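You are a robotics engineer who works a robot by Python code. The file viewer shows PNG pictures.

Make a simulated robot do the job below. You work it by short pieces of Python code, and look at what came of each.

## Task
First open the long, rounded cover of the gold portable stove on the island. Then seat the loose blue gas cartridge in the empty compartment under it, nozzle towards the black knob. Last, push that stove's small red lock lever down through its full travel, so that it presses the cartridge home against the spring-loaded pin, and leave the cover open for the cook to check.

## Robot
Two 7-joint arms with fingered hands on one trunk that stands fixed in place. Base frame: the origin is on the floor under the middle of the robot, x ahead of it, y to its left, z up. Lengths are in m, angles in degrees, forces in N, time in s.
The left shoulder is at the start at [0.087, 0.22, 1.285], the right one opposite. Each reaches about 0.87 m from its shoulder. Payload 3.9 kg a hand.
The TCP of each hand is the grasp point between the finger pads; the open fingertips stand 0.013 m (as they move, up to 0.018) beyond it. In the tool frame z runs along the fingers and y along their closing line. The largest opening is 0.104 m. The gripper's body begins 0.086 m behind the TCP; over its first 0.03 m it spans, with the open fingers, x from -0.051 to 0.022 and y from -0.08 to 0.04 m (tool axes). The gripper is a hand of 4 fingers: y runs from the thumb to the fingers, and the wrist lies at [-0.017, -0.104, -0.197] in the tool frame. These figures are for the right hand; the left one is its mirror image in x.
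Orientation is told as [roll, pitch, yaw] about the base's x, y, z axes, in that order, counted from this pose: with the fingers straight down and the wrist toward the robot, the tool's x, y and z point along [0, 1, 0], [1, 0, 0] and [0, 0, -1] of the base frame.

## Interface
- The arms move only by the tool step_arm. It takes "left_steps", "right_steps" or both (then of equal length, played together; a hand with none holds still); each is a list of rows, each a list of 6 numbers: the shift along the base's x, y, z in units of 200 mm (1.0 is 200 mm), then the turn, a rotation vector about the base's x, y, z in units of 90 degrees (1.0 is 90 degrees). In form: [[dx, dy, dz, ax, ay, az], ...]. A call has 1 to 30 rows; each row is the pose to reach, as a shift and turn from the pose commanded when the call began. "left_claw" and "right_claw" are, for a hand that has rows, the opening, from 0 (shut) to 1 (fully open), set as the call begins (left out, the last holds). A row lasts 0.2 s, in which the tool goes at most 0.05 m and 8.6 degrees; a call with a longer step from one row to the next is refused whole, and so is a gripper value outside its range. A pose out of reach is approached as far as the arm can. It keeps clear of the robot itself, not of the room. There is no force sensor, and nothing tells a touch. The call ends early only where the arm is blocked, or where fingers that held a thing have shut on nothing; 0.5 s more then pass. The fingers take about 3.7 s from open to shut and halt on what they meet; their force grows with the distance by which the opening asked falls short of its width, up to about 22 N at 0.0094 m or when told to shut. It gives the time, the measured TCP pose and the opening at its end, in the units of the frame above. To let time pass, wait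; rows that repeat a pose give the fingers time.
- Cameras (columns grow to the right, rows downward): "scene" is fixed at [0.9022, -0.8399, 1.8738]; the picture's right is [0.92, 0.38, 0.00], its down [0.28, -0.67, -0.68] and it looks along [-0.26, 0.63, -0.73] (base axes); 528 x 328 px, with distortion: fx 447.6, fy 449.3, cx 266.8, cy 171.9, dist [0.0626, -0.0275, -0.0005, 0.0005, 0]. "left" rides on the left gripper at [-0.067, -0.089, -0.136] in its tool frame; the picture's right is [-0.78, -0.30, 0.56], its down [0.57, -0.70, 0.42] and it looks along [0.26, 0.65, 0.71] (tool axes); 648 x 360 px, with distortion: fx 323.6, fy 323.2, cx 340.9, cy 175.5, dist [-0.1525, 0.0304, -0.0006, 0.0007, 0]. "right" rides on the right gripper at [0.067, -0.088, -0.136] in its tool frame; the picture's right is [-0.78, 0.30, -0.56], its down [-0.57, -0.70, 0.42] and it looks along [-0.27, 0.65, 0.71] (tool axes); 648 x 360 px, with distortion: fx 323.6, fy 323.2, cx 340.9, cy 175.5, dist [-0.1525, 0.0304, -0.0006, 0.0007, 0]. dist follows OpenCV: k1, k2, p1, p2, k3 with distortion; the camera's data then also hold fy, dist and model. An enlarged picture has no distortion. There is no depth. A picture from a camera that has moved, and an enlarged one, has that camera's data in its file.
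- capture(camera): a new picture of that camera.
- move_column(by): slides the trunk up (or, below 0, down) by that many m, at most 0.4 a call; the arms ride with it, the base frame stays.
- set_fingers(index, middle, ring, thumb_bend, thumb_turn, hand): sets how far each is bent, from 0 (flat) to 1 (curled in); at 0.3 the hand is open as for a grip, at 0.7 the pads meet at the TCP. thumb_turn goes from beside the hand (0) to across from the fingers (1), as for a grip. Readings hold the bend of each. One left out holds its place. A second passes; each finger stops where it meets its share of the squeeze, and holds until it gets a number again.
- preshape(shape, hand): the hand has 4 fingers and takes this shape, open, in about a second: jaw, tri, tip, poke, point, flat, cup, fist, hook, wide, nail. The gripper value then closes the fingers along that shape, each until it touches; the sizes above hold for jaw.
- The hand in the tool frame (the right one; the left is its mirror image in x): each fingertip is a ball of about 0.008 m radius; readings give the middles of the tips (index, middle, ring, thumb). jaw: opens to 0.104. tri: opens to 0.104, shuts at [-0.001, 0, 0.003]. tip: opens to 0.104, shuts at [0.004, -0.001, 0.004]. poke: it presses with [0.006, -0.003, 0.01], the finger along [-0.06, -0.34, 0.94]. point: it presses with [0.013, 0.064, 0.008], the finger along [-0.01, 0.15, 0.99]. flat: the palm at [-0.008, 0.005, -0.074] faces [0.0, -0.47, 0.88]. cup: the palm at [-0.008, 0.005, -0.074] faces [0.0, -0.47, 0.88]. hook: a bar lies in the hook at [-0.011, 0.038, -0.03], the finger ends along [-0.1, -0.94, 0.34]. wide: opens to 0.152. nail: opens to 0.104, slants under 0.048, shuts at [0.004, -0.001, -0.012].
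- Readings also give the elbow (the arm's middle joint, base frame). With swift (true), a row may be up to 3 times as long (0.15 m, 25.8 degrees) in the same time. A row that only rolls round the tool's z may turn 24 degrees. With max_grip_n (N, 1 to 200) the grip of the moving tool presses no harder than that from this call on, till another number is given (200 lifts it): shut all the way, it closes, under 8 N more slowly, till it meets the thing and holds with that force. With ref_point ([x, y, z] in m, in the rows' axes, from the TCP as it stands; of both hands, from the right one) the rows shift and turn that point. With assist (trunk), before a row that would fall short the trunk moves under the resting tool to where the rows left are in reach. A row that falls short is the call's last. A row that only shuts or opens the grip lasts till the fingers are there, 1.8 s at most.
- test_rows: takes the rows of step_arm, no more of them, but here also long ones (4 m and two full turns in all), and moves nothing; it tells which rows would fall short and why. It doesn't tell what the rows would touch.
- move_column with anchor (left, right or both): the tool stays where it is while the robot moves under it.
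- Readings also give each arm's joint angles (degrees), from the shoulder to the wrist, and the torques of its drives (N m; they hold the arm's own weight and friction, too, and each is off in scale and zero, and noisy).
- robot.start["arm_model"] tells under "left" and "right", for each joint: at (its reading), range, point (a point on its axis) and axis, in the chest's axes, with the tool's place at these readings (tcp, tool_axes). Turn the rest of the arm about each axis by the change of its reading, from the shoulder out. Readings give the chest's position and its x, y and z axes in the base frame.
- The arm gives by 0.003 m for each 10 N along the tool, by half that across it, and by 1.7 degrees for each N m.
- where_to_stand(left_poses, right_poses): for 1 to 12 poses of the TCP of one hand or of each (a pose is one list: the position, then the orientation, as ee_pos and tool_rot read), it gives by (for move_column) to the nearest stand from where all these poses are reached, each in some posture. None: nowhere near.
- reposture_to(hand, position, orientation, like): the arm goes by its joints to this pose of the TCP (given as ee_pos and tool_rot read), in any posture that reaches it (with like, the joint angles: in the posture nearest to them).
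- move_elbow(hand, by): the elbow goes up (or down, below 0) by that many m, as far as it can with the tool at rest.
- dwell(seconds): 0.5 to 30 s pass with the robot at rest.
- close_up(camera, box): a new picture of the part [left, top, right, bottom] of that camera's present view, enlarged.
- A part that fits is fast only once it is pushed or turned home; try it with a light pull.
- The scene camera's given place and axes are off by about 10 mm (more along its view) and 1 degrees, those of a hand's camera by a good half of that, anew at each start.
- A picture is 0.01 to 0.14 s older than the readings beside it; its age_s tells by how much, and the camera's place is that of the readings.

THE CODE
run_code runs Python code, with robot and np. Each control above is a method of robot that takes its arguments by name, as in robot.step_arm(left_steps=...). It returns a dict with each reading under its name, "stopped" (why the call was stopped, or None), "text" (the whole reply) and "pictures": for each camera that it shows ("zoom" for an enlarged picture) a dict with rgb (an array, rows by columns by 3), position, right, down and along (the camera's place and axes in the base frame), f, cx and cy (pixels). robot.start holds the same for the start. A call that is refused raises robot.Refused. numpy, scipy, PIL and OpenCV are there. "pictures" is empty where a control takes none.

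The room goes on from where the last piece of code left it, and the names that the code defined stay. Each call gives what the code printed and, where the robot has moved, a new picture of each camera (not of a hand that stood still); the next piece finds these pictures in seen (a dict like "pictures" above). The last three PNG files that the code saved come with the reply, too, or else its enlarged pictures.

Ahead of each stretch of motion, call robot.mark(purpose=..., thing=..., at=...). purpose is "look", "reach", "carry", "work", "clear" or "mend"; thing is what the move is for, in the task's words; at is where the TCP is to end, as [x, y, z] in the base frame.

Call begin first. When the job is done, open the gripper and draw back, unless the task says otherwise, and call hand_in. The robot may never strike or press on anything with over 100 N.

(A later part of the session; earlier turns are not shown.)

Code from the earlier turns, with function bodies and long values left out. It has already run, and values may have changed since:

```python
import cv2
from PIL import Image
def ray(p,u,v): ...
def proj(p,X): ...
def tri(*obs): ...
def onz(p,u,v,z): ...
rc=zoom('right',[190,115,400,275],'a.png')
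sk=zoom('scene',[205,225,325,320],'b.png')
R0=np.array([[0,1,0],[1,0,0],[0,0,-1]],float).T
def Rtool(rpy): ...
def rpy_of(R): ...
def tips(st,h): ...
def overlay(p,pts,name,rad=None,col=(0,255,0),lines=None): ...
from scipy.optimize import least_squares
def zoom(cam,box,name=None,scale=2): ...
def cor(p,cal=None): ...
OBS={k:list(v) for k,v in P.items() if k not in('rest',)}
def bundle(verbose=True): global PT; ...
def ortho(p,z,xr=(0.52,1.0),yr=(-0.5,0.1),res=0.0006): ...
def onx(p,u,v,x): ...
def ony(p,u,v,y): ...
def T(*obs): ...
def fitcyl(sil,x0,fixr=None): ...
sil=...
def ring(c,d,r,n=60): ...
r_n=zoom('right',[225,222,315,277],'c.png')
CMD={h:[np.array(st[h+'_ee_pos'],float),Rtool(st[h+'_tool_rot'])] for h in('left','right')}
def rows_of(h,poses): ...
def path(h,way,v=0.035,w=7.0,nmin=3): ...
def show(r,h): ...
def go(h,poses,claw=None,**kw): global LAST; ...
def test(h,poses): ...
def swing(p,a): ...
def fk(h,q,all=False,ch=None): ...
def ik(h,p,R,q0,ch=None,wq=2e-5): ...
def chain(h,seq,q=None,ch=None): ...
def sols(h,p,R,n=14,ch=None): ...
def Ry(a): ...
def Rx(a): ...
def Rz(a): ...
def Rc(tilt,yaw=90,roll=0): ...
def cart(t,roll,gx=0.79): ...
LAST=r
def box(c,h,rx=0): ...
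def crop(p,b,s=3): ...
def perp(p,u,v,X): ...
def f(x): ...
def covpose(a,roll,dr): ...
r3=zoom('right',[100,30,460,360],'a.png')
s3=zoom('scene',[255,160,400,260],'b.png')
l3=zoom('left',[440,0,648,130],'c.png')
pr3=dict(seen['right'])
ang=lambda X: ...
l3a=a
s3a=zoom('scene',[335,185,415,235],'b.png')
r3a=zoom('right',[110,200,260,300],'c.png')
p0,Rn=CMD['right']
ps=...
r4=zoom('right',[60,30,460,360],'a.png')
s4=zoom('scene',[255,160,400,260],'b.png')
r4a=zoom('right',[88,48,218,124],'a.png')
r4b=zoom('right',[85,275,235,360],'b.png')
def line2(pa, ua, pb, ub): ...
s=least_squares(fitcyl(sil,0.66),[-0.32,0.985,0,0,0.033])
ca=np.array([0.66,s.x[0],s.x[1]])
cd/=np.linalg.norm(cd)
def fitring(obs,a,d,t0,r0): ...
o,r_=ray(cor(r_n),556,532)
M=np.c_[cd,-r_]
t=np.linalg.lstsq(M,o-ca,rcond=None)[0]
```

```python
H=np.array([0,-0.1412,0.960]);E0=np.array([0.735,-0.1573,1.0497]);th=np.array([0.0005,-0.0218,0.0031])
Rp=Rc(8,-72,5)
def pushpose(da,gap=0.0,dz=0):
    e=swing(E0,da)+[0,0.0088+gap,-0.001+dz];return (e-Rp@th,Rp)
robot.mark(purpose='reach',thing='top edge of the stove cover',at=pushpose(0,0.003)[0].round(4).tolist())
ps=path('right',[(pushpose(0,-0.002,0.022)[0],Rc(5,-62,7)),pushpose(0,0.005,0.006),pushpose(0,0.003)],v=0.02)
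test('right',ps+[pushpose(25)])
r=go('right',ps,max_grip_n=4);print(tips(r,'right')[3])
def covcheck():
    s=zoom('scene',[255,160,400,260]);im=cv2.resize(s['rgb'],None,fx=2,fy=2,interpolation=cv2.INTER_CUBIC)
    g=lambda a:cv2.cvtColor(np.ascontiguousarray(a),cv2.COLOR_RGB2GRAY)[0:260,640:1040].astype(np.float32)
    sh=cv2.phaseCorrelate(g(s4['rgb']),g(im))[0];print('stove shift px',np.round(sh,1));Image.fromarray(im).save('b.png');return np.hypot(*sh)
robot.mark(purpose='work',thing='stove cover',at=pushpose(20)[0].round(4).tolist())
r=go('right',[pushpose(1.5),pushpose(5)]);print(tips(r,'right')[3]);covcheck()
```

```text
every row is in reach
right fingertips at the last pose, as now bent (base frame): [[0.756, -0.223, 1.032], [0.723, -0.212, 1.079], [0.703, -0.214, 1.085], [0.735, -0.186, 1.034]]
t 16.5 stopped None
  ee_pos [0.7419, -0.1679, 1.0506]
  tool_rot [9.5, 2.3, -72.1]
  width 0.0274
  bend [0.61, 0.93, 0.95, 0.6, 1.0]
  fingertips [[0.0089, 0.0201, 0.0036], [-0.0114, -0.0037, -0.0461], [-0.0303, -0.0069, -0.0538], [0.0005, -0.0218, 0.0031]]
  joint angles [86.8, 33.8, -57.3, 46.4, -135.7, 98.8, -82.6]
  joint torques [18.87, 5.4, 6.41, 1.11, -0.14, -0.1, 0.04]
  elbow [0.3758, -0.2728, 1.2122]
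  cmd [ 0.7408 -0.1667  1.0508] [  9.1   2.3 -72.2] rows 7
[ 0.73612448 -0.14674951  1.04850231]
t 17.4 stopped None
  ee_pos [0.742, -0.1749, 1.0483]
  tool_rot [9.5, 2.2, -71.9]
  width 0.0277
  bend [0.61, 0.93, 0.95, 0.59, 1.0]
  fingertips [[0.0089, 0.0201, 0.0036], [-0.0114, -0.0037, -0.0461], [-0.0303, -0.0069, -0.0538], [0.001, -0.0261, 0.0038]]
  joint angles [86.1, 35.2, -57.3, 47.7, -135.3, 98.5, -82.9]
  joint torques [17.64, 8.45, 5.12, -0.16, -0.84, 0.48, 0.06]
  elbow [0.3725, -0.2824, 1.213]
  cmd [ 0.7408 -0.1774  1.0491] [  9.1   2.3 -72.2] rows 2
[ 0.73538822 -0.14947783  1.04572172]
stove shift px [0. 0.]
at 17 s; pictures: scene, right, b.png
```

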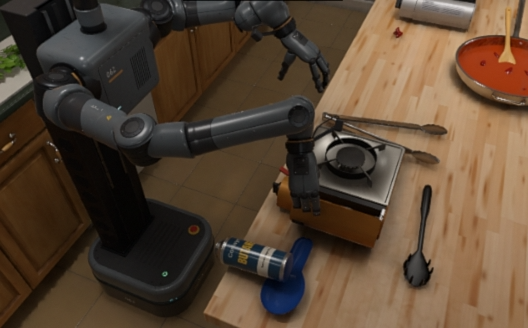

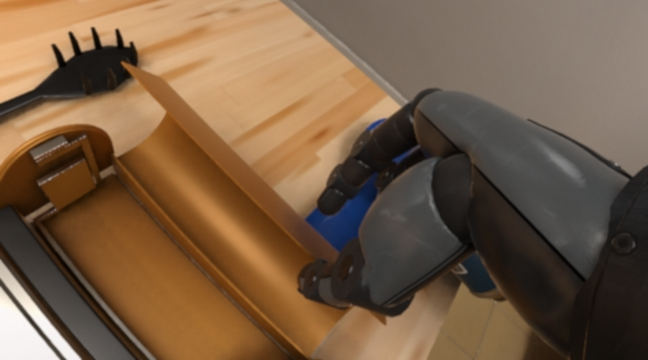

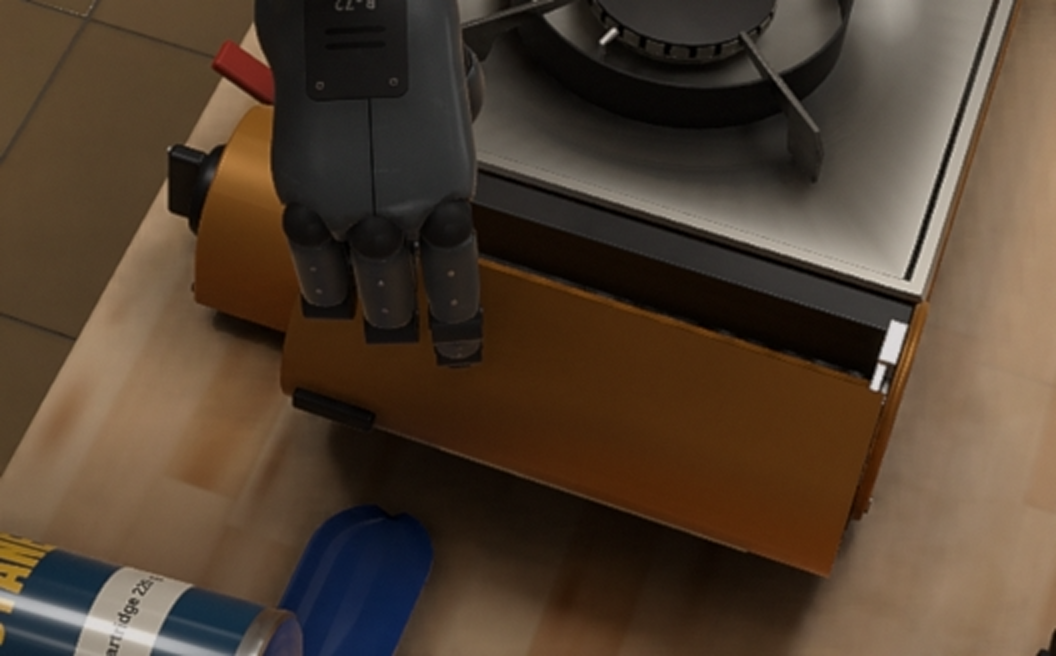

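```python
CH=np.array(LAST['chest position'])
CMD['left']=[np.array(LAST['left_ee_pos']),Rtool(LAST['left_tool_rot'])]
for t,roll,gx in[(35,0,0.79),(38,0,0.795),(40,0,0.797),(42,0,0.80)]:
    tg=gx-0.8152
    pk=ca+cd*tg+[0,0,0.01]
    sq=[([0.6,-0.1,1.14],Rc(25,-50)),(pk+[-0.03,0,0.07],Rc(t+6.7,-90,roll)),(pk,Rc(t+6.7,-90,roll)),(pk+[0,0,0.12],Rc(t+3,-90,roll)),([gx-0.04,-0.13,1.125],Rc(t,-90,roll)),([gx,-0.092,1.09],Rc(t,-90,roll)),([gx+.003,-0.102,0.987],Rc(t,-90,roll))]
    print(t,roll,gx);chain('left',sq)
rest=[pushpose(0,0.005),pushpose(0,0.005,0.03),([0.69,-0.26,1.15],Rc(8,-50,5)),([0.47,-0.58,1.16],Rc(10,-25,0))]
test('right',rest);chain('right',rest);
```

```text
35 0 0.79
[ 0.6  -0.1   1.14] [ 20. -16. -53.] [ 78.  37. -57. 109.  45. -68.  32.] 0.0 elbow [0.37 0.3  1.17]
[ 0.605 -0.323  1.059] [ 42.   0. -90.] [ 93.   1. -73.  66.  51. -47.  -7.] 0.0 elbow [0.36 0.11 1.19]
[ 0.635 -0.323  0.989] [ 42.   0. -90.] [ 88.  -4. -77.  54.  50. -38. -11.] 0.0 elbow [0.35 0.09 1.16]
[ 0.635 -0.323  1.109] [ 38.   0. -90.] [100.  -3. -66.  51.  66. -49. -22.] 0.0 elbow [0.35 0.08 1.22]
[ 0.75  -0.13   1.125] [ 35.   0. -90.] [ 92.  17. -55.  53.  80. -56. -49.] 0.0 elbow [0.38 0.18 1.21]
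[ 0.79  -0.092  1.09 ] [ 35.   0. -90.] [ 92.  13. -52.  38.  85. -54. -64.] 0.0 elbow [0.38 0.16 1.21]
[ 0.793 -0.102  0.987] [ 35.   0. -90.] [ 85.   6. -54.  31.  85. -46. -70.] 0.0 elbow [0.37 0.14 1.17]
38 0 0.795
[ 0.6  -0.1   1.14] [ 20. -16. -53.] [ 78.  37. -57. 109.  45. -68.  32.] 0.0 elbow [0.37 0.3  1.17]
[ 0.61  -0.323  1.06 ] [ 45.   0. -90.] [ 93.   2. -75.  66.  48. -46.  -5.] 0.0 elbow [0.36 0.11 1.19]
[ 0.64  -0.323  0.99 ] [ 45.   0. -90.] [ 88.  -4. -80.  55.  46. -36.  -7.] 0.0 elbow [0.35 0.09 1.16]
[ 0.64  -0.323  1.11 ] [ 41.  -0. -90.] [100.  -2. -68.  52.  64. -47. -20.] 0.0 elbow [0.35 0.08 1.22]
[ 0.755 -0.13   1.125] [ 38.   0. -90.] [ 91.  18. -57.  56.  79. -53. -48.] 0.0 elbow [0.38 0.19 1.21]
[ 0.795 -0.092  1.09 ] [ 38.   0. -90.] [ 90.  15. -55.  42.  84. -51. -62.] 0.0 elbow [0.38 0.18 1.2 ]
[ 0.798 -0.102  0.987] [ 38.   0. -90.] [ 83.   9. -57.  36.  83. -43. -67.] 0.0 elbow [0.37 0.16 1.16]
40 0 0.797
[ 0.6  -0.1   1.14] [ 20. -16. -53.] [ 78.  37. -57. 109.  45. -68.  32.] 0.0 elbow [0.37 0.3  1.17]
[ 0.612 -0.323  1.06 ] [ 47.   0. -90.] [ 93.   2. -76.  67.  45. -45.  -3.] 0.0 elbow [0.36 0.11 1.19]
[ 0.642 -0.323  0.99 ] [ 47.   0. -90.] [ 90.  -3. -84.  55.  45. -34.  -3.] 0.0 elbow [0.35 0.09 1.16]
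[ 0.642 -0.323  1.11 ] [ 43.  -0. -90.] [101.  -1. -72.  54.  63. -45. -17.] 0.0 elbow [0.35 0.09 1.22]
[ 0.757 -0.13   1.125] [ 40.   0. -90.] [ 92.  20. -61.  58.  79. -49. -46.] 0.0 elbow [0.38 0.2  1.22]
[ 0.797 -0.092  1.09 ] [ 40.   0. -90.] [ 90.  17. -59.  45.  85. -48. -60.] 0.0 elbow [0.38 0.19 1.2 ]
[ 0.8   -0.102  0.987] [ 40.   0. -90.] [ 83.  11. -61.  40.  84. -39. -65.] 0.0 elbow [0.38 0.17 1.16]
42 0 0.8
[ 0.6  -0.1   1.14] [ 20. -16. -53.] [ 78.  37. -57. 109.  45. -68.  32.] 0.0 elbow [0.37 0.3  1.17]
[ 0.615 -0.322  1.061] [ 49.   0. -90.] [ 93.   2. -77.  67.  42. -44.  -2.] 0.0 elbow [0.36 0.11 1.19]
[ 0.645 -0.322  0.991] [ 49.   0. -90.] [ 90.  -3. -86.  55.  42. -33.   0.] 0.0 elbow [0.35 0.1  1.16]
[ 0.645 -0.322  1.111] [ 45.  -0. -90.] [101.  -0. -74.  55.  62. -43. -15.] 0.0 elbow [0.35 0.09 1.22]
[ 0.76  -0.13   1.125] [ 42.  -0. -90.] [ 92.  21. -64.  60.  79. -47. -45.] 0.0 elbow [0.38 0.2  1.22]
[ 0.8   -0.092  1.09 ] [ 42.  -0. -90.] [ 90.  18. -61.  48.  84. -45. -59.] 0.0 elbow [0.38 0.19 1.2 ]
[ 0.803 -0.102  0.987] [ 42.  -0. -90.] [ 83.  12. -64.  42.  83. -37. -63.] 0.0 elbow [0.38 0.17 1.16]
every row is in reach
right fingertips at the last pose, as now bent (base frame): [[0.492, -0.582, 1.16], [0.455, -0.59, 1.204], [0.442, -0.606, 1.21], [0.448, -0.569, 1.152]]
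[ 0.741 -0.165  1.051] [  9.   2. -72.] [  87.   34.  -58.   46. -135.   99.  -82.] 0.0 elbow [ 0.38 -0.27  1.21]
[ 0.741 -0.165  1.081] [  9.   2. -72.] [  90.   34.  -58.   44. -135.  101.  -85.] 0.0 elbow [ 0.38 -0.27  1.23]
[ 0.69 -0.26  1.15] [  9.  -1. -50.] [  83.   62.  -52.   75. -125.   96. -104.] 0.0 elbow [ 0.31 -0.4   1.24]
[ 0.47 -0.58  1.16] [  4.  -9. -25.] [  95.  130.  -90.   94.  -78.   54. -170.] 0.0 elbow [ 0.01 -0.48  1.27]
at 17 s; pictures: scene
```

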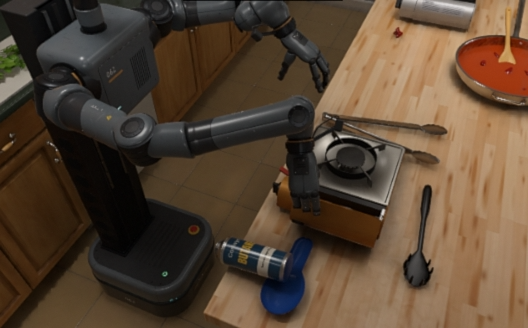

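```python
robot.mark(purpose='clear',thing='stove cover',at=[0.52,-0.56,1.17])
ps=path('right',[pushpose(0,0.004),pushpose(0,0.004,0.028),([0.70,-0.24,1.135],Rc(8,-66,5)),([0.52,-0.56,1.17],Rc(10,-50,0))],v=0.04)
ps=[pushpose(0,0.003),pushpose(0,0.005,0.012)]+[q for q in ps if q[0][2]>1.072]
print(np.array([q[0] for q in ps]).round(3))
r=go('right',ps)
CMD['left']=[np.array(r['left_ee_pos']),Rtool(r['left_tool_rot'])]
TILT=38;Rk=Rz(0.3)@Rc(TILT+6.7,-90)
pk=ca+cd*(-0.017)+Ry(-6.7)@np.array([0,0,0.0105])
robot.mark(purpose='reach',thing='blue gas cartridge',at=pk.round(4).tolist())
r=robot.preshape(shape='tri',hand='left');show(r,'left')
ps=path('left',[([0.595,-0.12,1.145],Rc(26,-52)),(pk+[-0.028,0.02,0.095],Rc(TILT+5,-86)),(pk+[-0.018,0,0.05],Rk)],v=0.04)
test('left',ps)
r=go('left',ps,claw=0.92)
```

```text
[[ 0.741 -0.167  1.051]
 [ 0.741 -0.165  1.063]
 [ 0.741 -0.166  1.08 ]
 [ 0.734 -0.178  1.103]
 [ 0.717 -0.209  1.124]
 [ 0.697 -0.245  1.136]
 [ 0.679 -0.278  1.143]
 [ 0.659 -0.313  1.15 ]
 [ 0.639 -0.35   1.156]
 [ 0.618 -0.387  1.161]
 [ 0.598 -0.423  1.164]
 [ 0.578 -0.458  1.167]
 [ 0.559 -0.491  1.169]
 [ 0.543 -0.52   1.17 ]
 [ 0.53  -0.543  1.17 ]
 [ 0.52  -0.56   1.17 ]]
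t 21.2 stopped None
  ee_pos [0.5201, -0.5629, 1.1706]
  tool_rot [8.0, -6.5, -50.7]
  width 0.0268
  bend [0.61, 0.93, 0.95, 0.6, 1.0]
  fingertips [[0.0089, 0.0201, 0.0036], [-0.0114, -0.0037, -0.0461], [-0.0303, -0.0069, -0.0538], [-0.0001, -0.0208, 0.0023]]
  joint angles [60.1, 118.6, -52.3, 90.3, -93.5, 64.9, -129.5]
  joint torques [7.93, 7.97, 9.16, -3.0, 0.14, -0.47, 0.2]
  elbow [0.0679, -0.4851, 1.3036]
  cmd [ 0.52 -0.56  1.17] [  7.7  -6.4 -50.4] rows 16
t 22.1 stopped None
  ee_pos [0.5884, 0.1466, 1.1393]
  tool_rot [0.0, 0.0, 0.1]
  width 0.1038
  bend [0.3, 0.3, 0.92, 0.3, 0.98]
  fingertips [[-0.012, 0.0593, 0.0031], [0.0103, 0.0602, 0.0044], [0.0299, -0.0087, -0.0485], [0.0003, -0.0595, 0.0005]]
  joint angles [65.7, 60.8, -39.0, 117.4, 61.7, -95.4, 60.9]
  joint torques [14.31, 5.5, 9.96, -0.76, -1.33, 0.44, 0.11]
  elbow [0.2978, 0.42, 1.1731]
every row is in reach
left fingertips at the last pose, as now bent (base frame): [[0.617, -0.382, 1.032], [0.634, -0.382, 1.047], [0.611, -0.315, 1.098], [0.624, -0.262, 1.042]]
t 26.4 stopped None
  ee_pos [0.6249, -0.3228, 1.0424]
  tool_rot [44.8, 0.1, -89.7]
  width 0.0925
  bend [0.33, 0.33, 0.95, 0.36, 0.98]
  fingertips [[-0.0125, 0.0538, 0.0035], [0.0117, 0.0559, 0.0048], [0.0299, -0.0066, -0.053], [-0.0004, -0.0561, 0.0023]]
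  joint angles [92.1, 0.2, -76.1, 62.2, 47.9, -42.8, -6.4]
  joint torques [14.99, 4.81, 9.23, -1.12, -1.24, 0.65, 0.1]
  elbow [0.3593, 0.1038, 1.1787]
  cmd [ 0.6239 -0.3225  1.0409] [ 44.7   0.  -89.7] rows 19
at 26 s; pictures: scene, right, left
```

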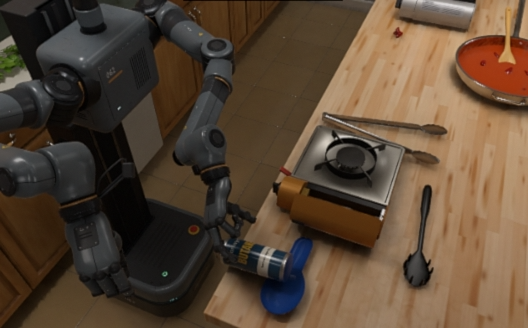

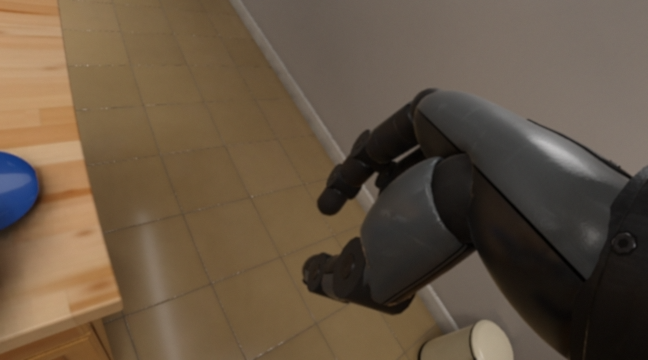

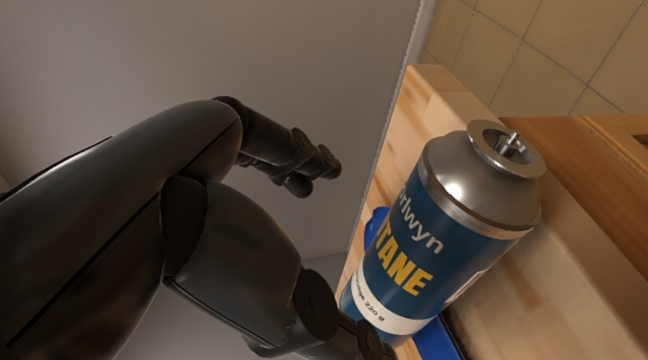

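```python
def canlines(a,d):return [ring(a+d*t,d,r) for t,r in[(-0.0797,0.033),(0.0755,0.033),(-0.1006,0.020),(-0.1082,0.002)]]
l5=zoom('left',[250,100,600,360],'a.png');overlay(cor(l5),tips(LAST,'left'),'a.png',0.008,lines=canlines(ca,cd))
s5=zoom('scene',[190,195,320,300],'b.png');overlay(cor(s5),tips(LAST,'left'),'b.png',0.008,lines=canlines(ca,cd))
print(proj(cor(l5),[PT['n'],PT['g']]),proj(cor(l5),tips(LAST,'left')),proj(cor(s5),tips(LAST,'left')))
```

```text
[[629.64064026 359.01876798]
 [502.01243887 544.63015197]] [[380.96925586 175.53273261]
 [313.26980481 224.46164897]
 [ 96.5414878  411.69071633]
 [500.26328891 653.05264712]] [[366.89338402 409.22569118]
 [408.96589259 405.88515692]
 [404.38771693 147.69952991]
 [515.21891567 162.87833227]]
at 26 s; pictures: a.png, b.png
```

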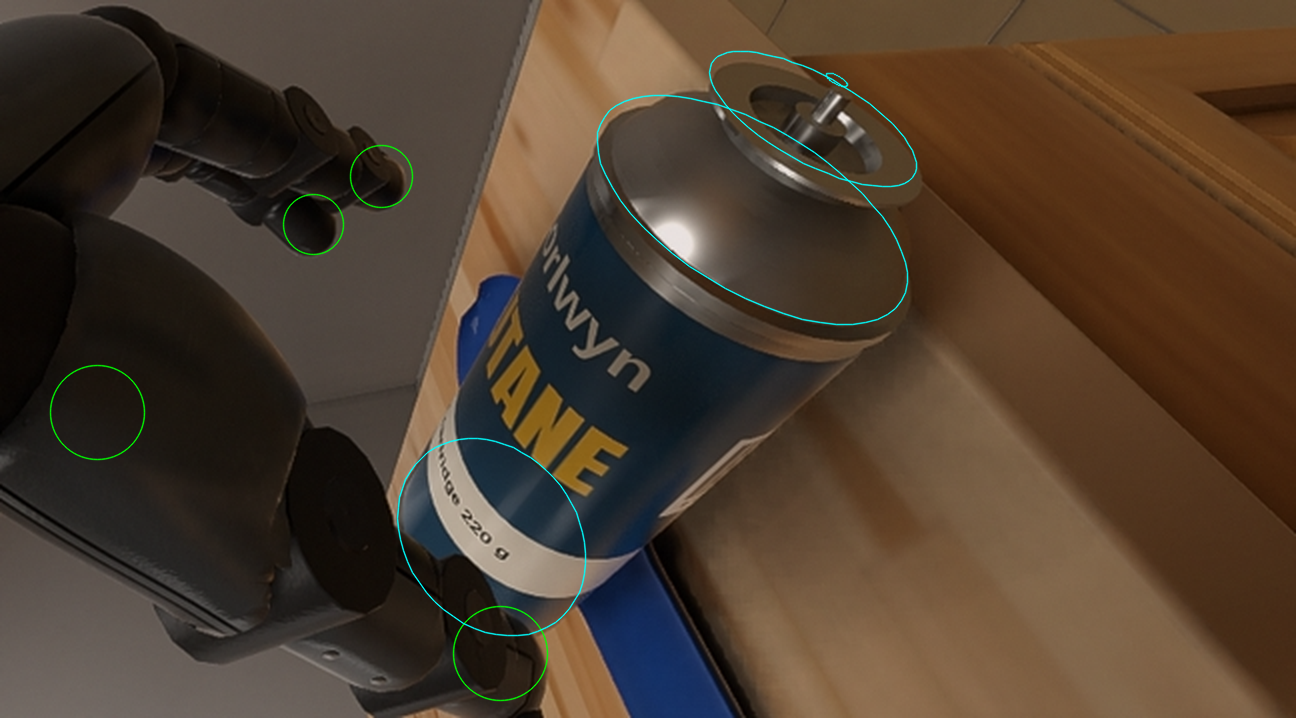

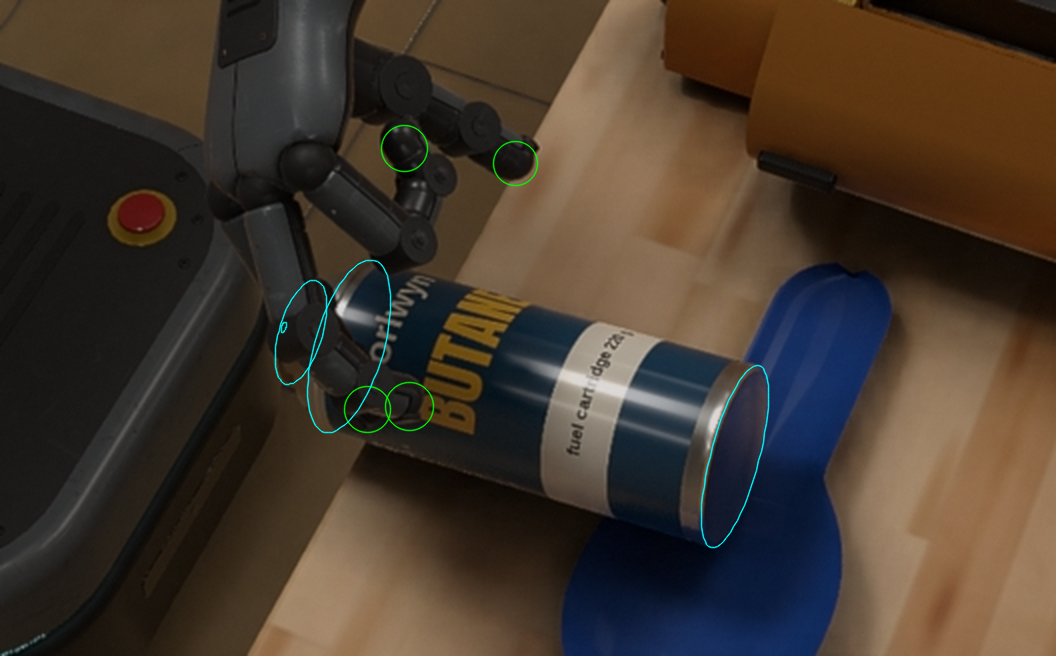

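```python
pk2=pk+[0.0,-0.0005,-0.0015]
r=go('left',path('left',[(pk2,Rk)],v=0.016));print(tips(r,'left'))
r=go('left',[(pk2,Rk)],claw=0.0,max_grip_n=200);print(tips(r,'left'))
l6=zoom('left',[250,60,600,360],'a.png');overlay(cor(l6),tips(LAST,'left'),'a.png',0.008,lines=canlines(ca,cd))
s6=zoom('scene',[190,195,320,300],'b.png');overlay(cor(s6),tips(LAST,'left'),'b.png',0.008,lines=canlines(ca,cd))
```

```text
t 27.6 stopped None
  ee_pos [0.6416, -0.3222, 0.9901]
  tool_rot [44.8, 0.0, -89.7]
  width 0.0925
  bend [0.33, 0.33, 0.95, 0.36, 0.98]
  fingertips [[-0.0125, 0.0538, 0.0035], [0.0117, 0.0559, 0.0048], [0.0299, -0.0066, -0.053], [-0.0004, -0.0561, 0.0023]]
  joint angles [92.2, -2.9, -85.9, 54.6, 50.0, -33.3, -2.8]
  joint torques [16.05, 6.47, 8.86, -1.35, -1.0, 0.42, 0.07]
  elbow [0.3519, 0.0886, 1.1758]
  cmd [ 0.6419 -0.323   0.9894] [ 44.7   0.  -89.7] rows 4
[[ 0.63547837 -0.37603279  0.97880857]
 [ 0.65357675 -0.37803806  0.99493828]
 [ 0.62543622 -0.31568454  1.04877581]
 [ 0.64264307 -0.26609377  0.98818613]]
t 29.9 stopped None
  ee_pos [0.6418, -0.3221, 0.9922]
  tool_rot [44.8, 0.0, -89.6]
  width 0.0601
  bend [0.43, 0.48, 0.99, 0.52, 1.0]
  fingertips [[-0.0111, 0.0418, 0.0069], [0.0114, 0.0375, 0.003], [0.0295, -0.0069, -0.0589], [-0.0013, -0.034, 0.0029]]
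  joint angles [92.3, -2.9, -85.8, 54.7, 49.9, -33.5, -2.8]
  joint torques [15.02, 4.7, 8.42, -1.72, -1.01, 0.64, 0.18]
  elbow [0.3538, 0.0937, 1.1728]
  cmd [ 0.6419 -0.323   0.9894] [ 44.7   0.  -89.7] rows 1
[[ 0.63907763 -0.36392002  0.97948252]
 [ 0.65226456 -0.35952786  0.99810412]
 [ 0.62118171 -0.31534378  1.05478043]
 [ 0.64268361 -0.288093    0.98922622]]
at 30 s; pictures: scene, left, a.png, b.png
```

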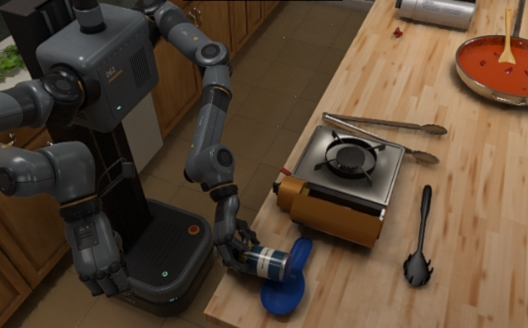

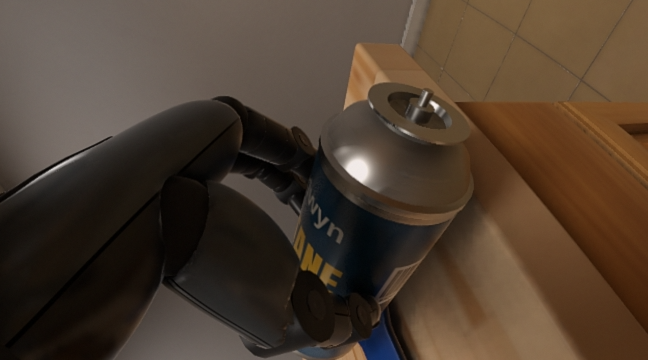

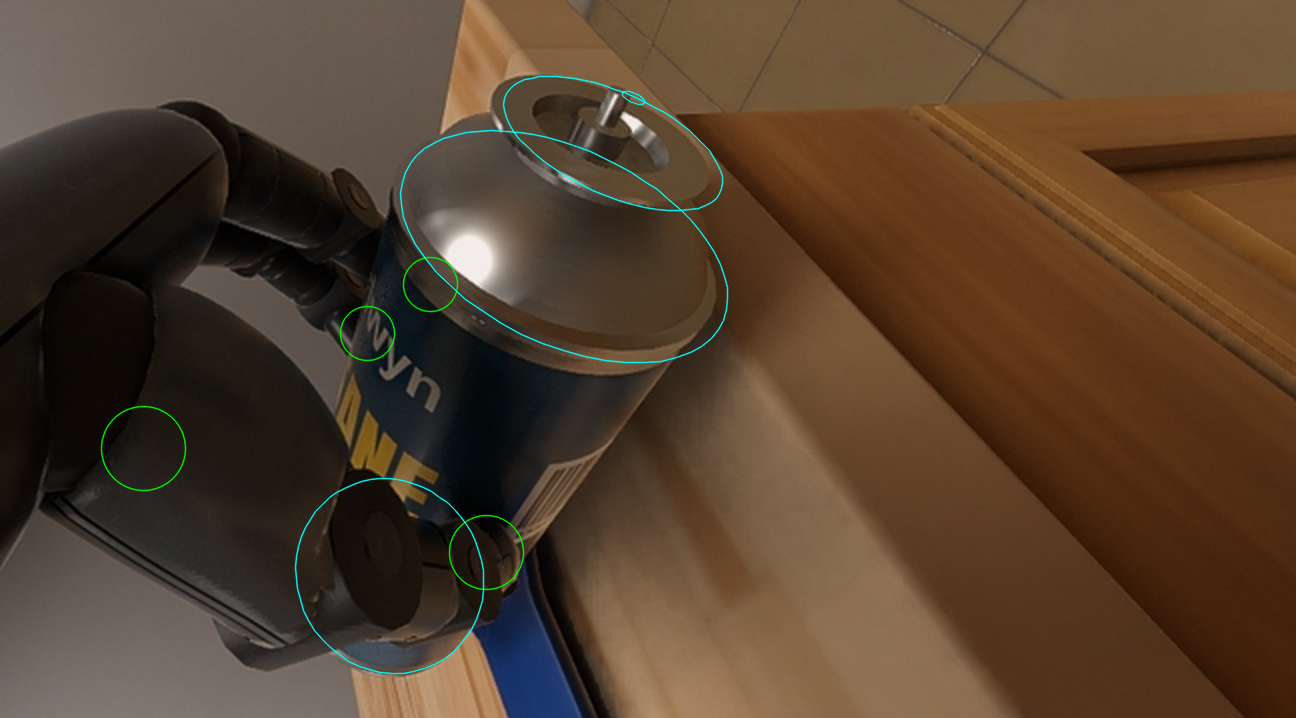

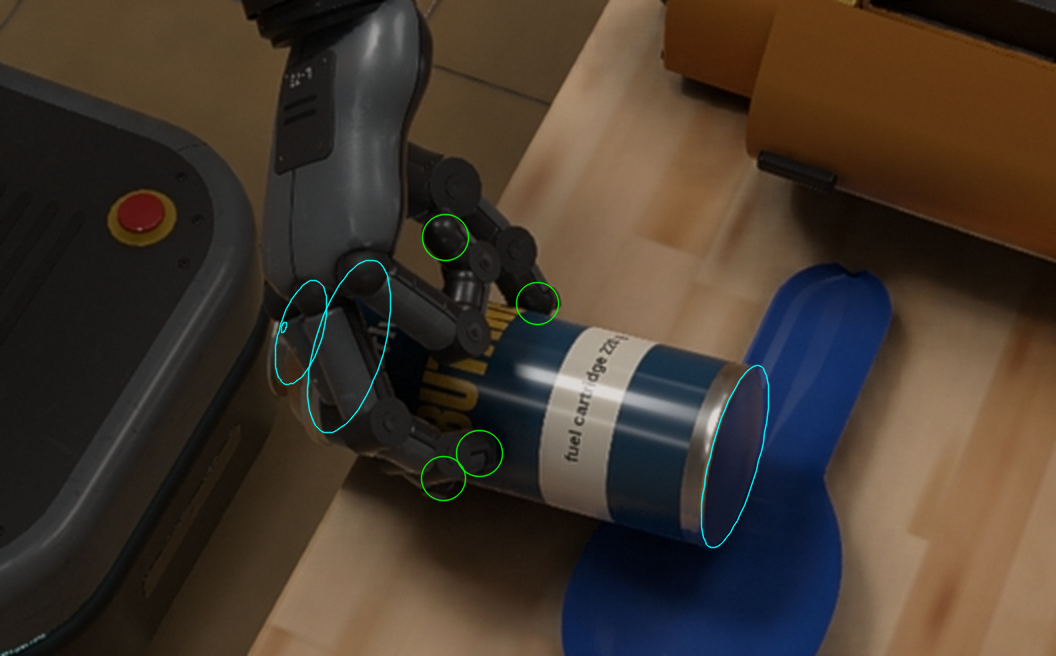

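```python
robot.mark(purpose='carry',thing='blue gas cartridge',at=[0.798,-0.102,0.992])
r=go('left',path('left',[(pk2+[0.003,0,0.04],Rz(0.3)@Rc(TILT+5,-90))],v=0.014));print(tips(r,'left'))
def predcan(r):
    R=Rtool(r['left_tool_rot']);return np.array(r['left_ee_pos'])+R@can_a,R@can_d
Rm=Rtool([44.8,0,-89.6]);can_a=Rm.T@(ca+[0,-0.002,0]-np.array([0.6418,-0.3221,0.9922]));can_d=Rm.T@cd
st7=r
l7=zoom('left',[250,50,600,360],'a.png')
s7=zoom('scene',[190,195,320,300],'b.png')
overlay(cor(l7),[],'a.png',lines=canlines(*predcan(r)));overlay(cor(s7),[],'b.png',lines=canlines(*predcan(r)))
```

```text
t 31.2 stopped None
  ee_pos [0.6439, -0.3242, 1.0298]
  tool_rot [43.1, 0.0, -89.7]
  width 0.0598
  bend [0.42, 0.48, 1.0, 0.52, 1.0]
  fingertips [[-0.0111, 0.0418, 0.0069], [0.0114, 0.0375, 0.003], [0.0294, -0.0051, -0.0652], [-0.0007, -0.0329, 0.0029]]
  joint angles [99.0, -1.3, -86.1, 54.9, 61.8, -34.4, -7.1]
  joint torques [17.16, 7.88, 9.24, -3.69, -1.71, 0.82, 0.05]
  elbow [0.3516, 0.0888, 1.2068]
  cmd [ 0.6449 -0.323   1.0294] [ 43.    0.  -89.7] rows 4
[[ 0.6407287  -0.36601718  1.01717754]
 [ 0.65446988 -0.36164517  1.03539883]
 [ 0.62079093 -0.31922093  1.09749483]
 [ 0.6451981  -0.29129275  1.02720424]]
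at 31 s; pictures: scene, left, a.png, b.png
```

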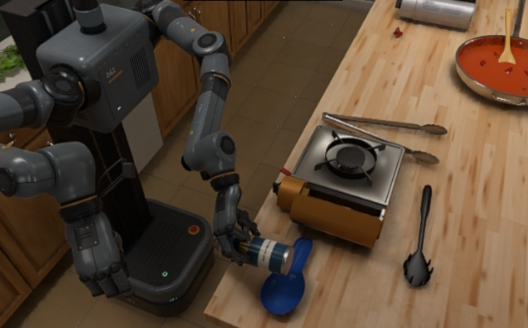

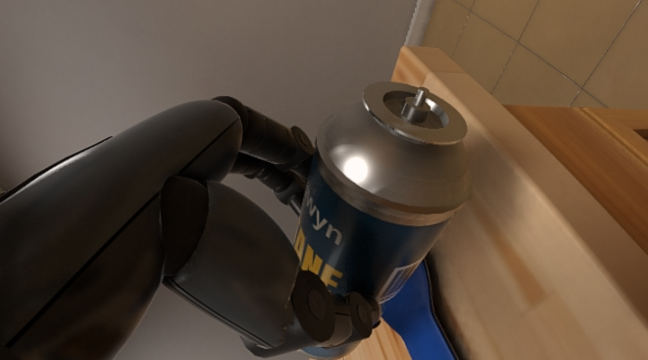

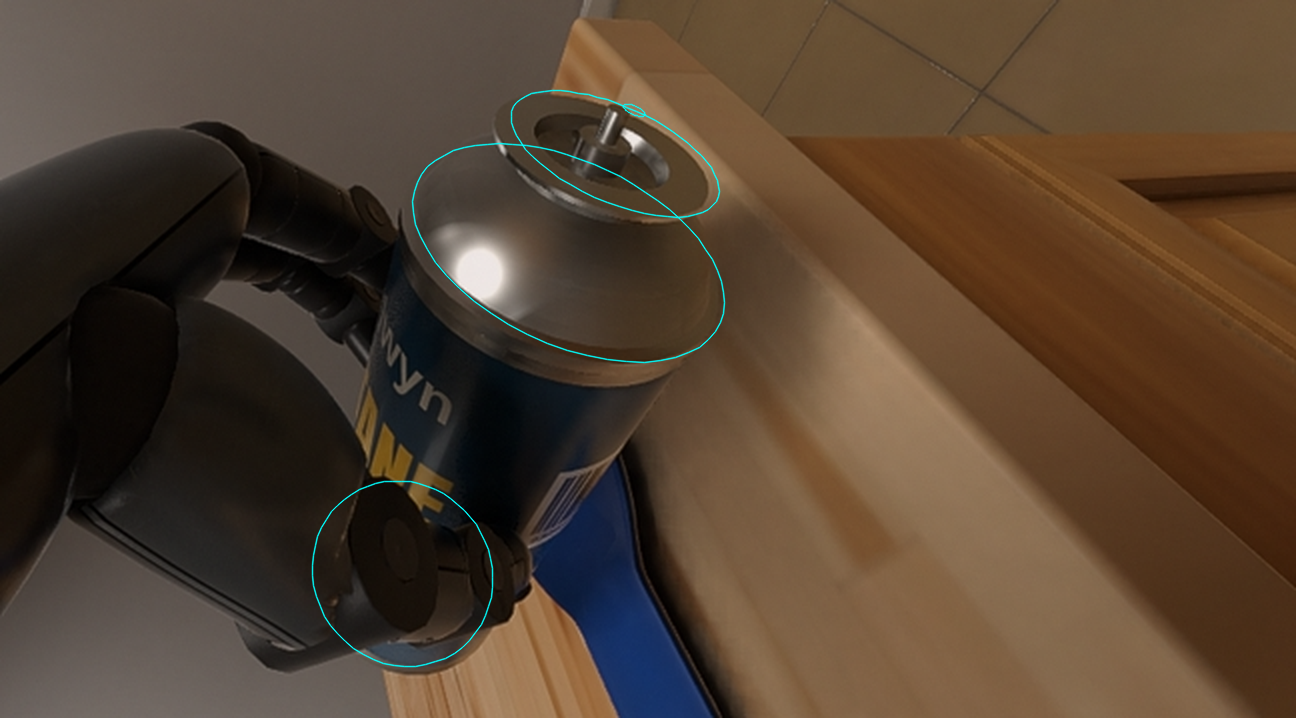

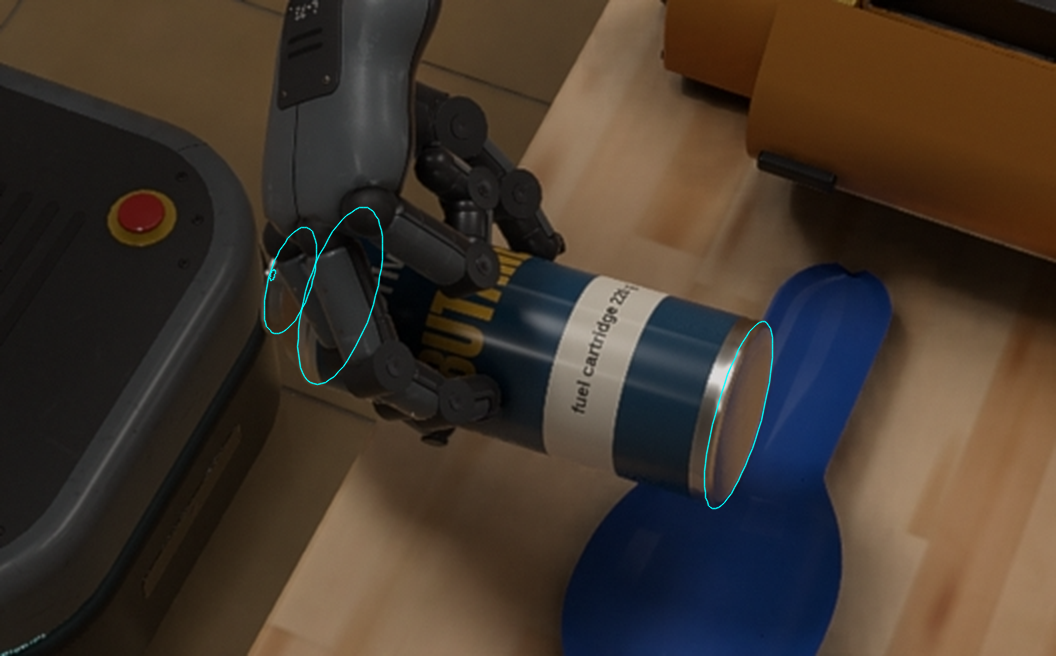

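```python
Rs_=Rc(TILT+0.5,-90)
ps=path('left',[([0.662,-0.305,1.105],Rc(TILT+3,-90)),([0.705,-0.235,1.122],Rc(TILT+1.5,-90)),([0.775,-0.11,1.118],Rs_),([0.794,-0.088,1.075],Rs_)],v=0.028)
test('left',ps+[([0.80,-0.1,0.99],Rs_)])
r=go('left',ps);st8=r
l8=zoom('left',[250,50,600,360],'a.png')
s8=zoom('scene',[265,140,405,235],'b.png')
l8w=zoom('left',[380,0,648,360],'c.png')
overlay(cor(l8),[],'a.png',lines=canlines(*predcan(r)));overlay(cor(s8),tips(r,'left'),'b.png',0.008,lines=canlines(*predcan(r)))
ks=['brassL','brassR','railR','trayBR','innerBR','freeF','freeB','seam','trayFR','innerFR','suppFR','suppBR','knobm']
overlay(cor(l8w),[PT[k] for k in ks],'c.png')
for k in ks:print(k,proj(cor(l8w),PT[k]).round(0),proj(cor(l8),PT[k]).round(0))
```

```text
every row is in reach
left fingertips at the last pose, as now bent (base frame): [[0.795, -0.142, 0.98], [0.811, -0.137, 0.995], [0.783, -0.095, 1.061], [0.801, -0.067, 0.988]]
t 35.8 stopped None
  ee_pos [0.7919, -0.088, 1.0767]
  tool_rot [38.6, 0.2, -90.0]
  width 0.0592
  bend [0.42, 0.48, 1.0, 0.52, 1.0]
  fingertips [[-0.0111, 0.0418, 0.0069], [0.0114, 0.0375, 0.003], [0.0294, -0.0051, -0.0652], [0.0009, -0.0333, 0.0026]]
  joint angles [92.0, 19.8, -67.8, 47.6, 93.5, -44.5, -59.6]
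  joint torques [21.11, 7.14, 8.46, 0.03, -1.13, 1.34, 0.0]
  elbow [0.383, 0.1973, 1.2124]
  cmd [ 0.794 -0.088  1.075] [ 38.5  -0.  -90. ] rows 17
brassL [[967. 245.]] [[898. 160.]]
brassR [[882. 180.]] [[795.  80.]]
railR [[742. 601.]] [[625. 590.]]
trayBR [[757. 645.]] [[643. 644.]]
innerBR [[767. 656.]] [[656. 656.]]
freeF [[690.  53.]] [[563. -72.]]
freeB [[550. 463.]] [[394. 423.]]
seam [[1184.  280.]] [[1160.  202.]]
trayFR [[1579.    5.]] [[1638. -130.]]
innerFR [[1567.   71.]] [[1623.  -51.]]
suppFR [[1509.  479.]] [[1553.  443.]]
suppBR [[890. 726.]] [[805. 741.]]
knobm [[1304. -313.]] [[1305. -515.]]
at 36 s; pictures: scene, left, a.png, b.png, c.png
```

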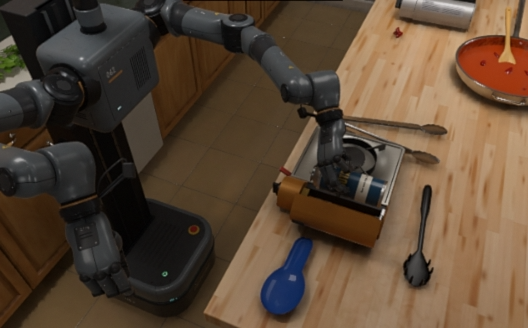

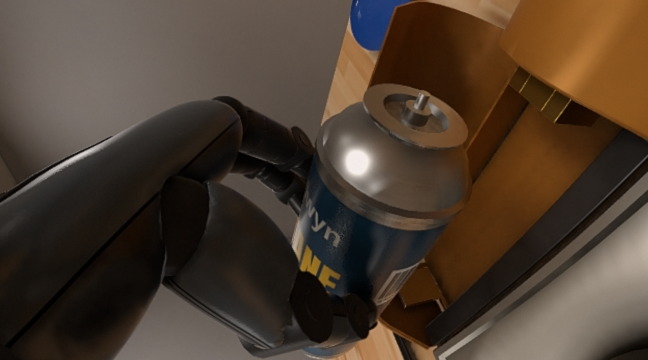

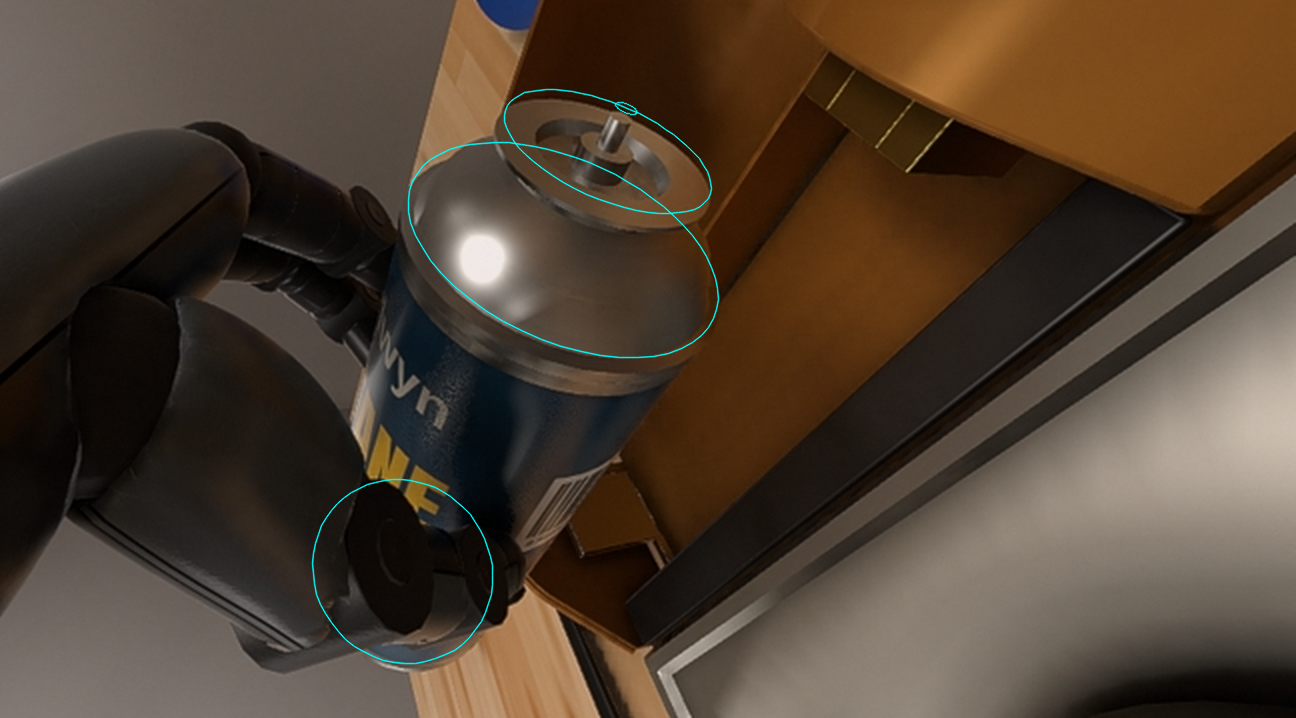

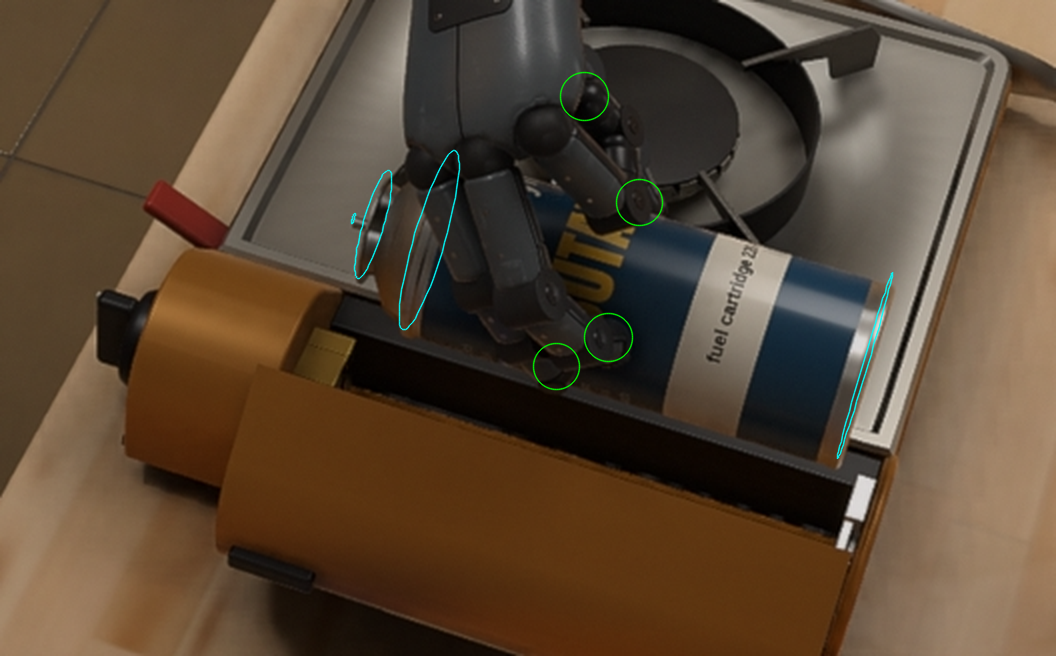

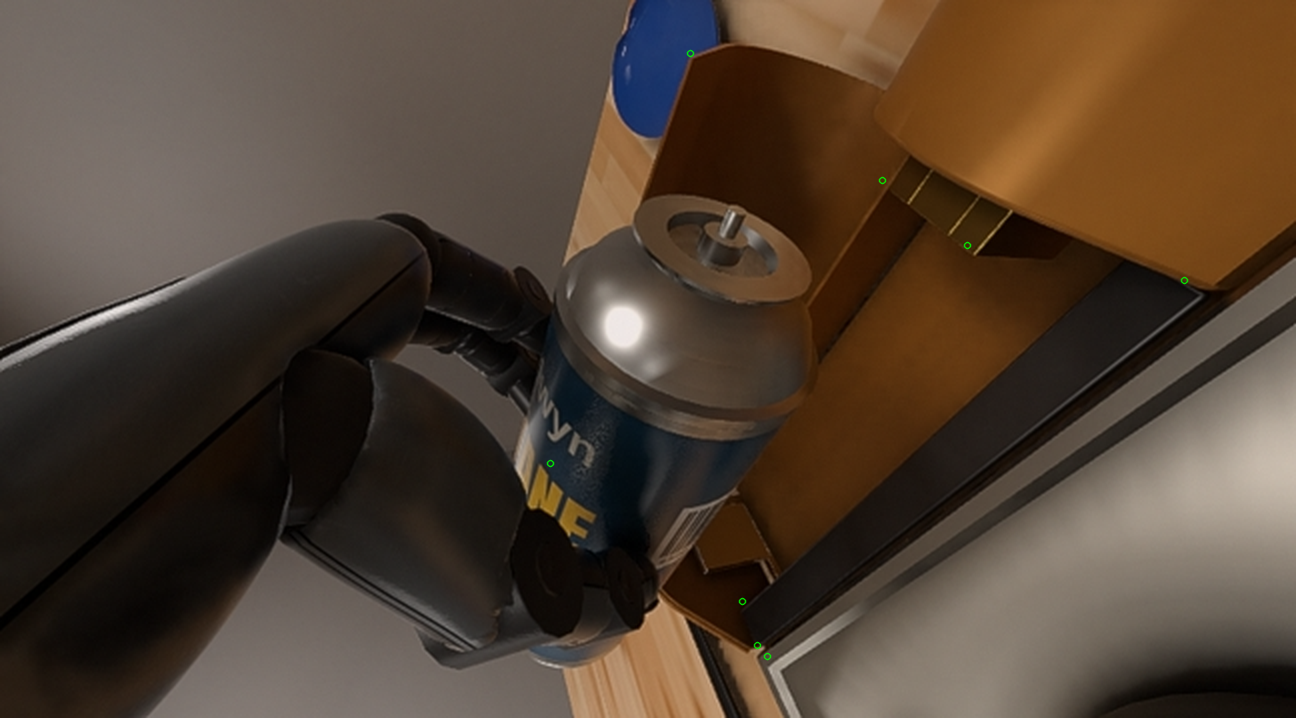

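```python
for k,uv in dict(brassL=(908,172),brassR=(804,93),railR=(627,603),trayBR=(646,657),innerBR=(659,671)).items():OBS[k].append((l8,)+uv)
OBS['freeF'].append((l8w,692,60))
OBS['plateTL']=[(r4a,531,388),(l3a,171,43),(l8,581,555)]
OBS['utabL']=[(r4a,554,218),(s3a,631,314)];OBS['utabR']=[(r4a,783,241),(s3a,607,393)]
bundle()
l8a=zoom('left',[290,75,490,240],'a.png')
s8a=zoom('scene',[305,152,395,212],'b.png')
l8b=zoom('left',[270,210,470,360],'c.png')
```

```text
scene [ 4.3 -4.4  7.7] [ 0.09 -0.33 -0.07]
left [-1.9 -4.3 10.1] [ 0.07 -0.11  0.3 ]
right [ 7.3  2.  -3.3] [0.48 0.09 0.67]
tabF [ 0.7006 -0.1094  1.0216] [0.0005, 0.0004, 0.0007]
tabB [ 0.728  -0.1086  1.0213] [0.0005, 0.0006, 0.0002]
levL [ 0.6061 -0.0283  0.9849] [0.0006, 0.0009, 0.0008]
levR [ 0.6055 -0.0412  0.9858] [0.0007, 0.0004, 0.001]
trayFR [ 0.6381 -0.045   0.9779] [0.0005, 0.0012, 0.0013, 0.0004]
trayBR [ 0.9013 -0.0464  0.9777] [0.0004, 0.0008, 0.0008, 0.0011, 0.0003]
knobm [ 0.61   -0.1005  0.9945] [0.0005, 0.0001, 0.0005]
spark [0.7526 0.0347 0.9923] [0.0007, 0.0002, 0.0006, 0.0009]
labelTL [ 0.7113 -0.1165  1.0152] [0.0004, 0.0001, 0.0003]
labelTR [ 0.8696 -0.1173  1.0153] [0.0001, 0.0001]
labelBL [ 0.7119 -0.1404  0.9886] [0.0004, 0.0004]
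labelBR [ 0.8692 -0.1408  0.9884] [0.0001, 0.0001]
innerFR [ 0.6451 -0.0393  0.9787] [0.0008, 0.0002, 0.0007, 0.0002]
innerBR [ 0.8954 -0.0401  0.9787] [0.0006, 0.0007, 0.0003, 0.0012, 0.001, 0.0007, 0.0004]
pin [ 0.6347 -0.1349  0.9601] [0.0009, 0.0011, 0.0015]
suppFR [ 6.916e-01 -7.000e-04  9.764e-01] [0.0001, 0.0007, 0.0007, 0.0005, 0.0002]
suppBR [ 0.8484 -0.0017  0.9764] [0.0005, 0.0009, 0.001, 0.0021, 0.0004]
suppFL [0.6927 0.1555 0.9778] [0.0003, 0.0003]
suppFLin [0.7376 0.1096 1.0013] [0.0004, 0.0004]
suppBRin [0.8031 0.0448 1.0013] [0.0004, 0.0004, 0.0007, 0.0013]
suppBLin [0.803  0.11   1.0013] [0.0002, 0.0002]
suppFRin [0.7375 0.045  1.0013] [0.0006, 0.0001, 0.0007, 0.0006]
tong [0.6404 0.2523 0.969 ] [0.0004, 0.0004]
brandR [0.636  0.0133 0.9531] [0.0004, 0.0004]
C [ 0.6044 -0.3451  0.9966] [0.0005, 0.0005]
n [ 0.6056 -0.3033  1.0028] [0.0, 0.0]
g [ 0.6854 -0.3     1.0107] [0.0001, 0.0001]
hnd1 [ 0.586 -0.091  0.665] [0.0006, 0.0006]
hnd1b [ 0.5832 -0.0903  0.6145] [0.0004, 0.0004]
hnd2 [ 0.5875 -0.0986  0.8224] [0.0005, 0.0005]
seam [ 0.6905 -0.0497  0.9794] [0.0004, 0.0004]
brassL [ 0.7064 -0.0845  0.9932] [0.0002, 0.0009, 0.0005, 0.0013, 0.0002]
brassR [ 0.7063 -0.1185  0.993 ] [0.0004, 0.0007, 0.0005]
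railR [ 0.9019 -0.0664  0.9741] [0.0008, 0.0002, 0.0007]
freeF [ 0.6918 -0.157   1.0499] [0.0001, 0.0006, 0.0004, 0.0004]
freeB [ 0.8997 -0.1579  1.0508] [0.0012, 0.0008, 0.0005]
plateTL [ 0.8948 -0.0867  0.988 ] [0.0008, 0.0009, 0.0016]
utabL [ 0.8939 -0.0932  1.0136] [0.0003, 0.0003]
utabR [ 0.8941 -0.1126  1.0135] [0.0001, 0.0001]
known [0.0011, 0.0009, 0.0011, 0.0011, 0.0018, 0.0021, 0.0005, 0.0017, 0.0017, 0.0017, 0.0022, 0.001, 0.0007, 0.0015]
at 36 s; pictures: a.png, b.png, c.png
```

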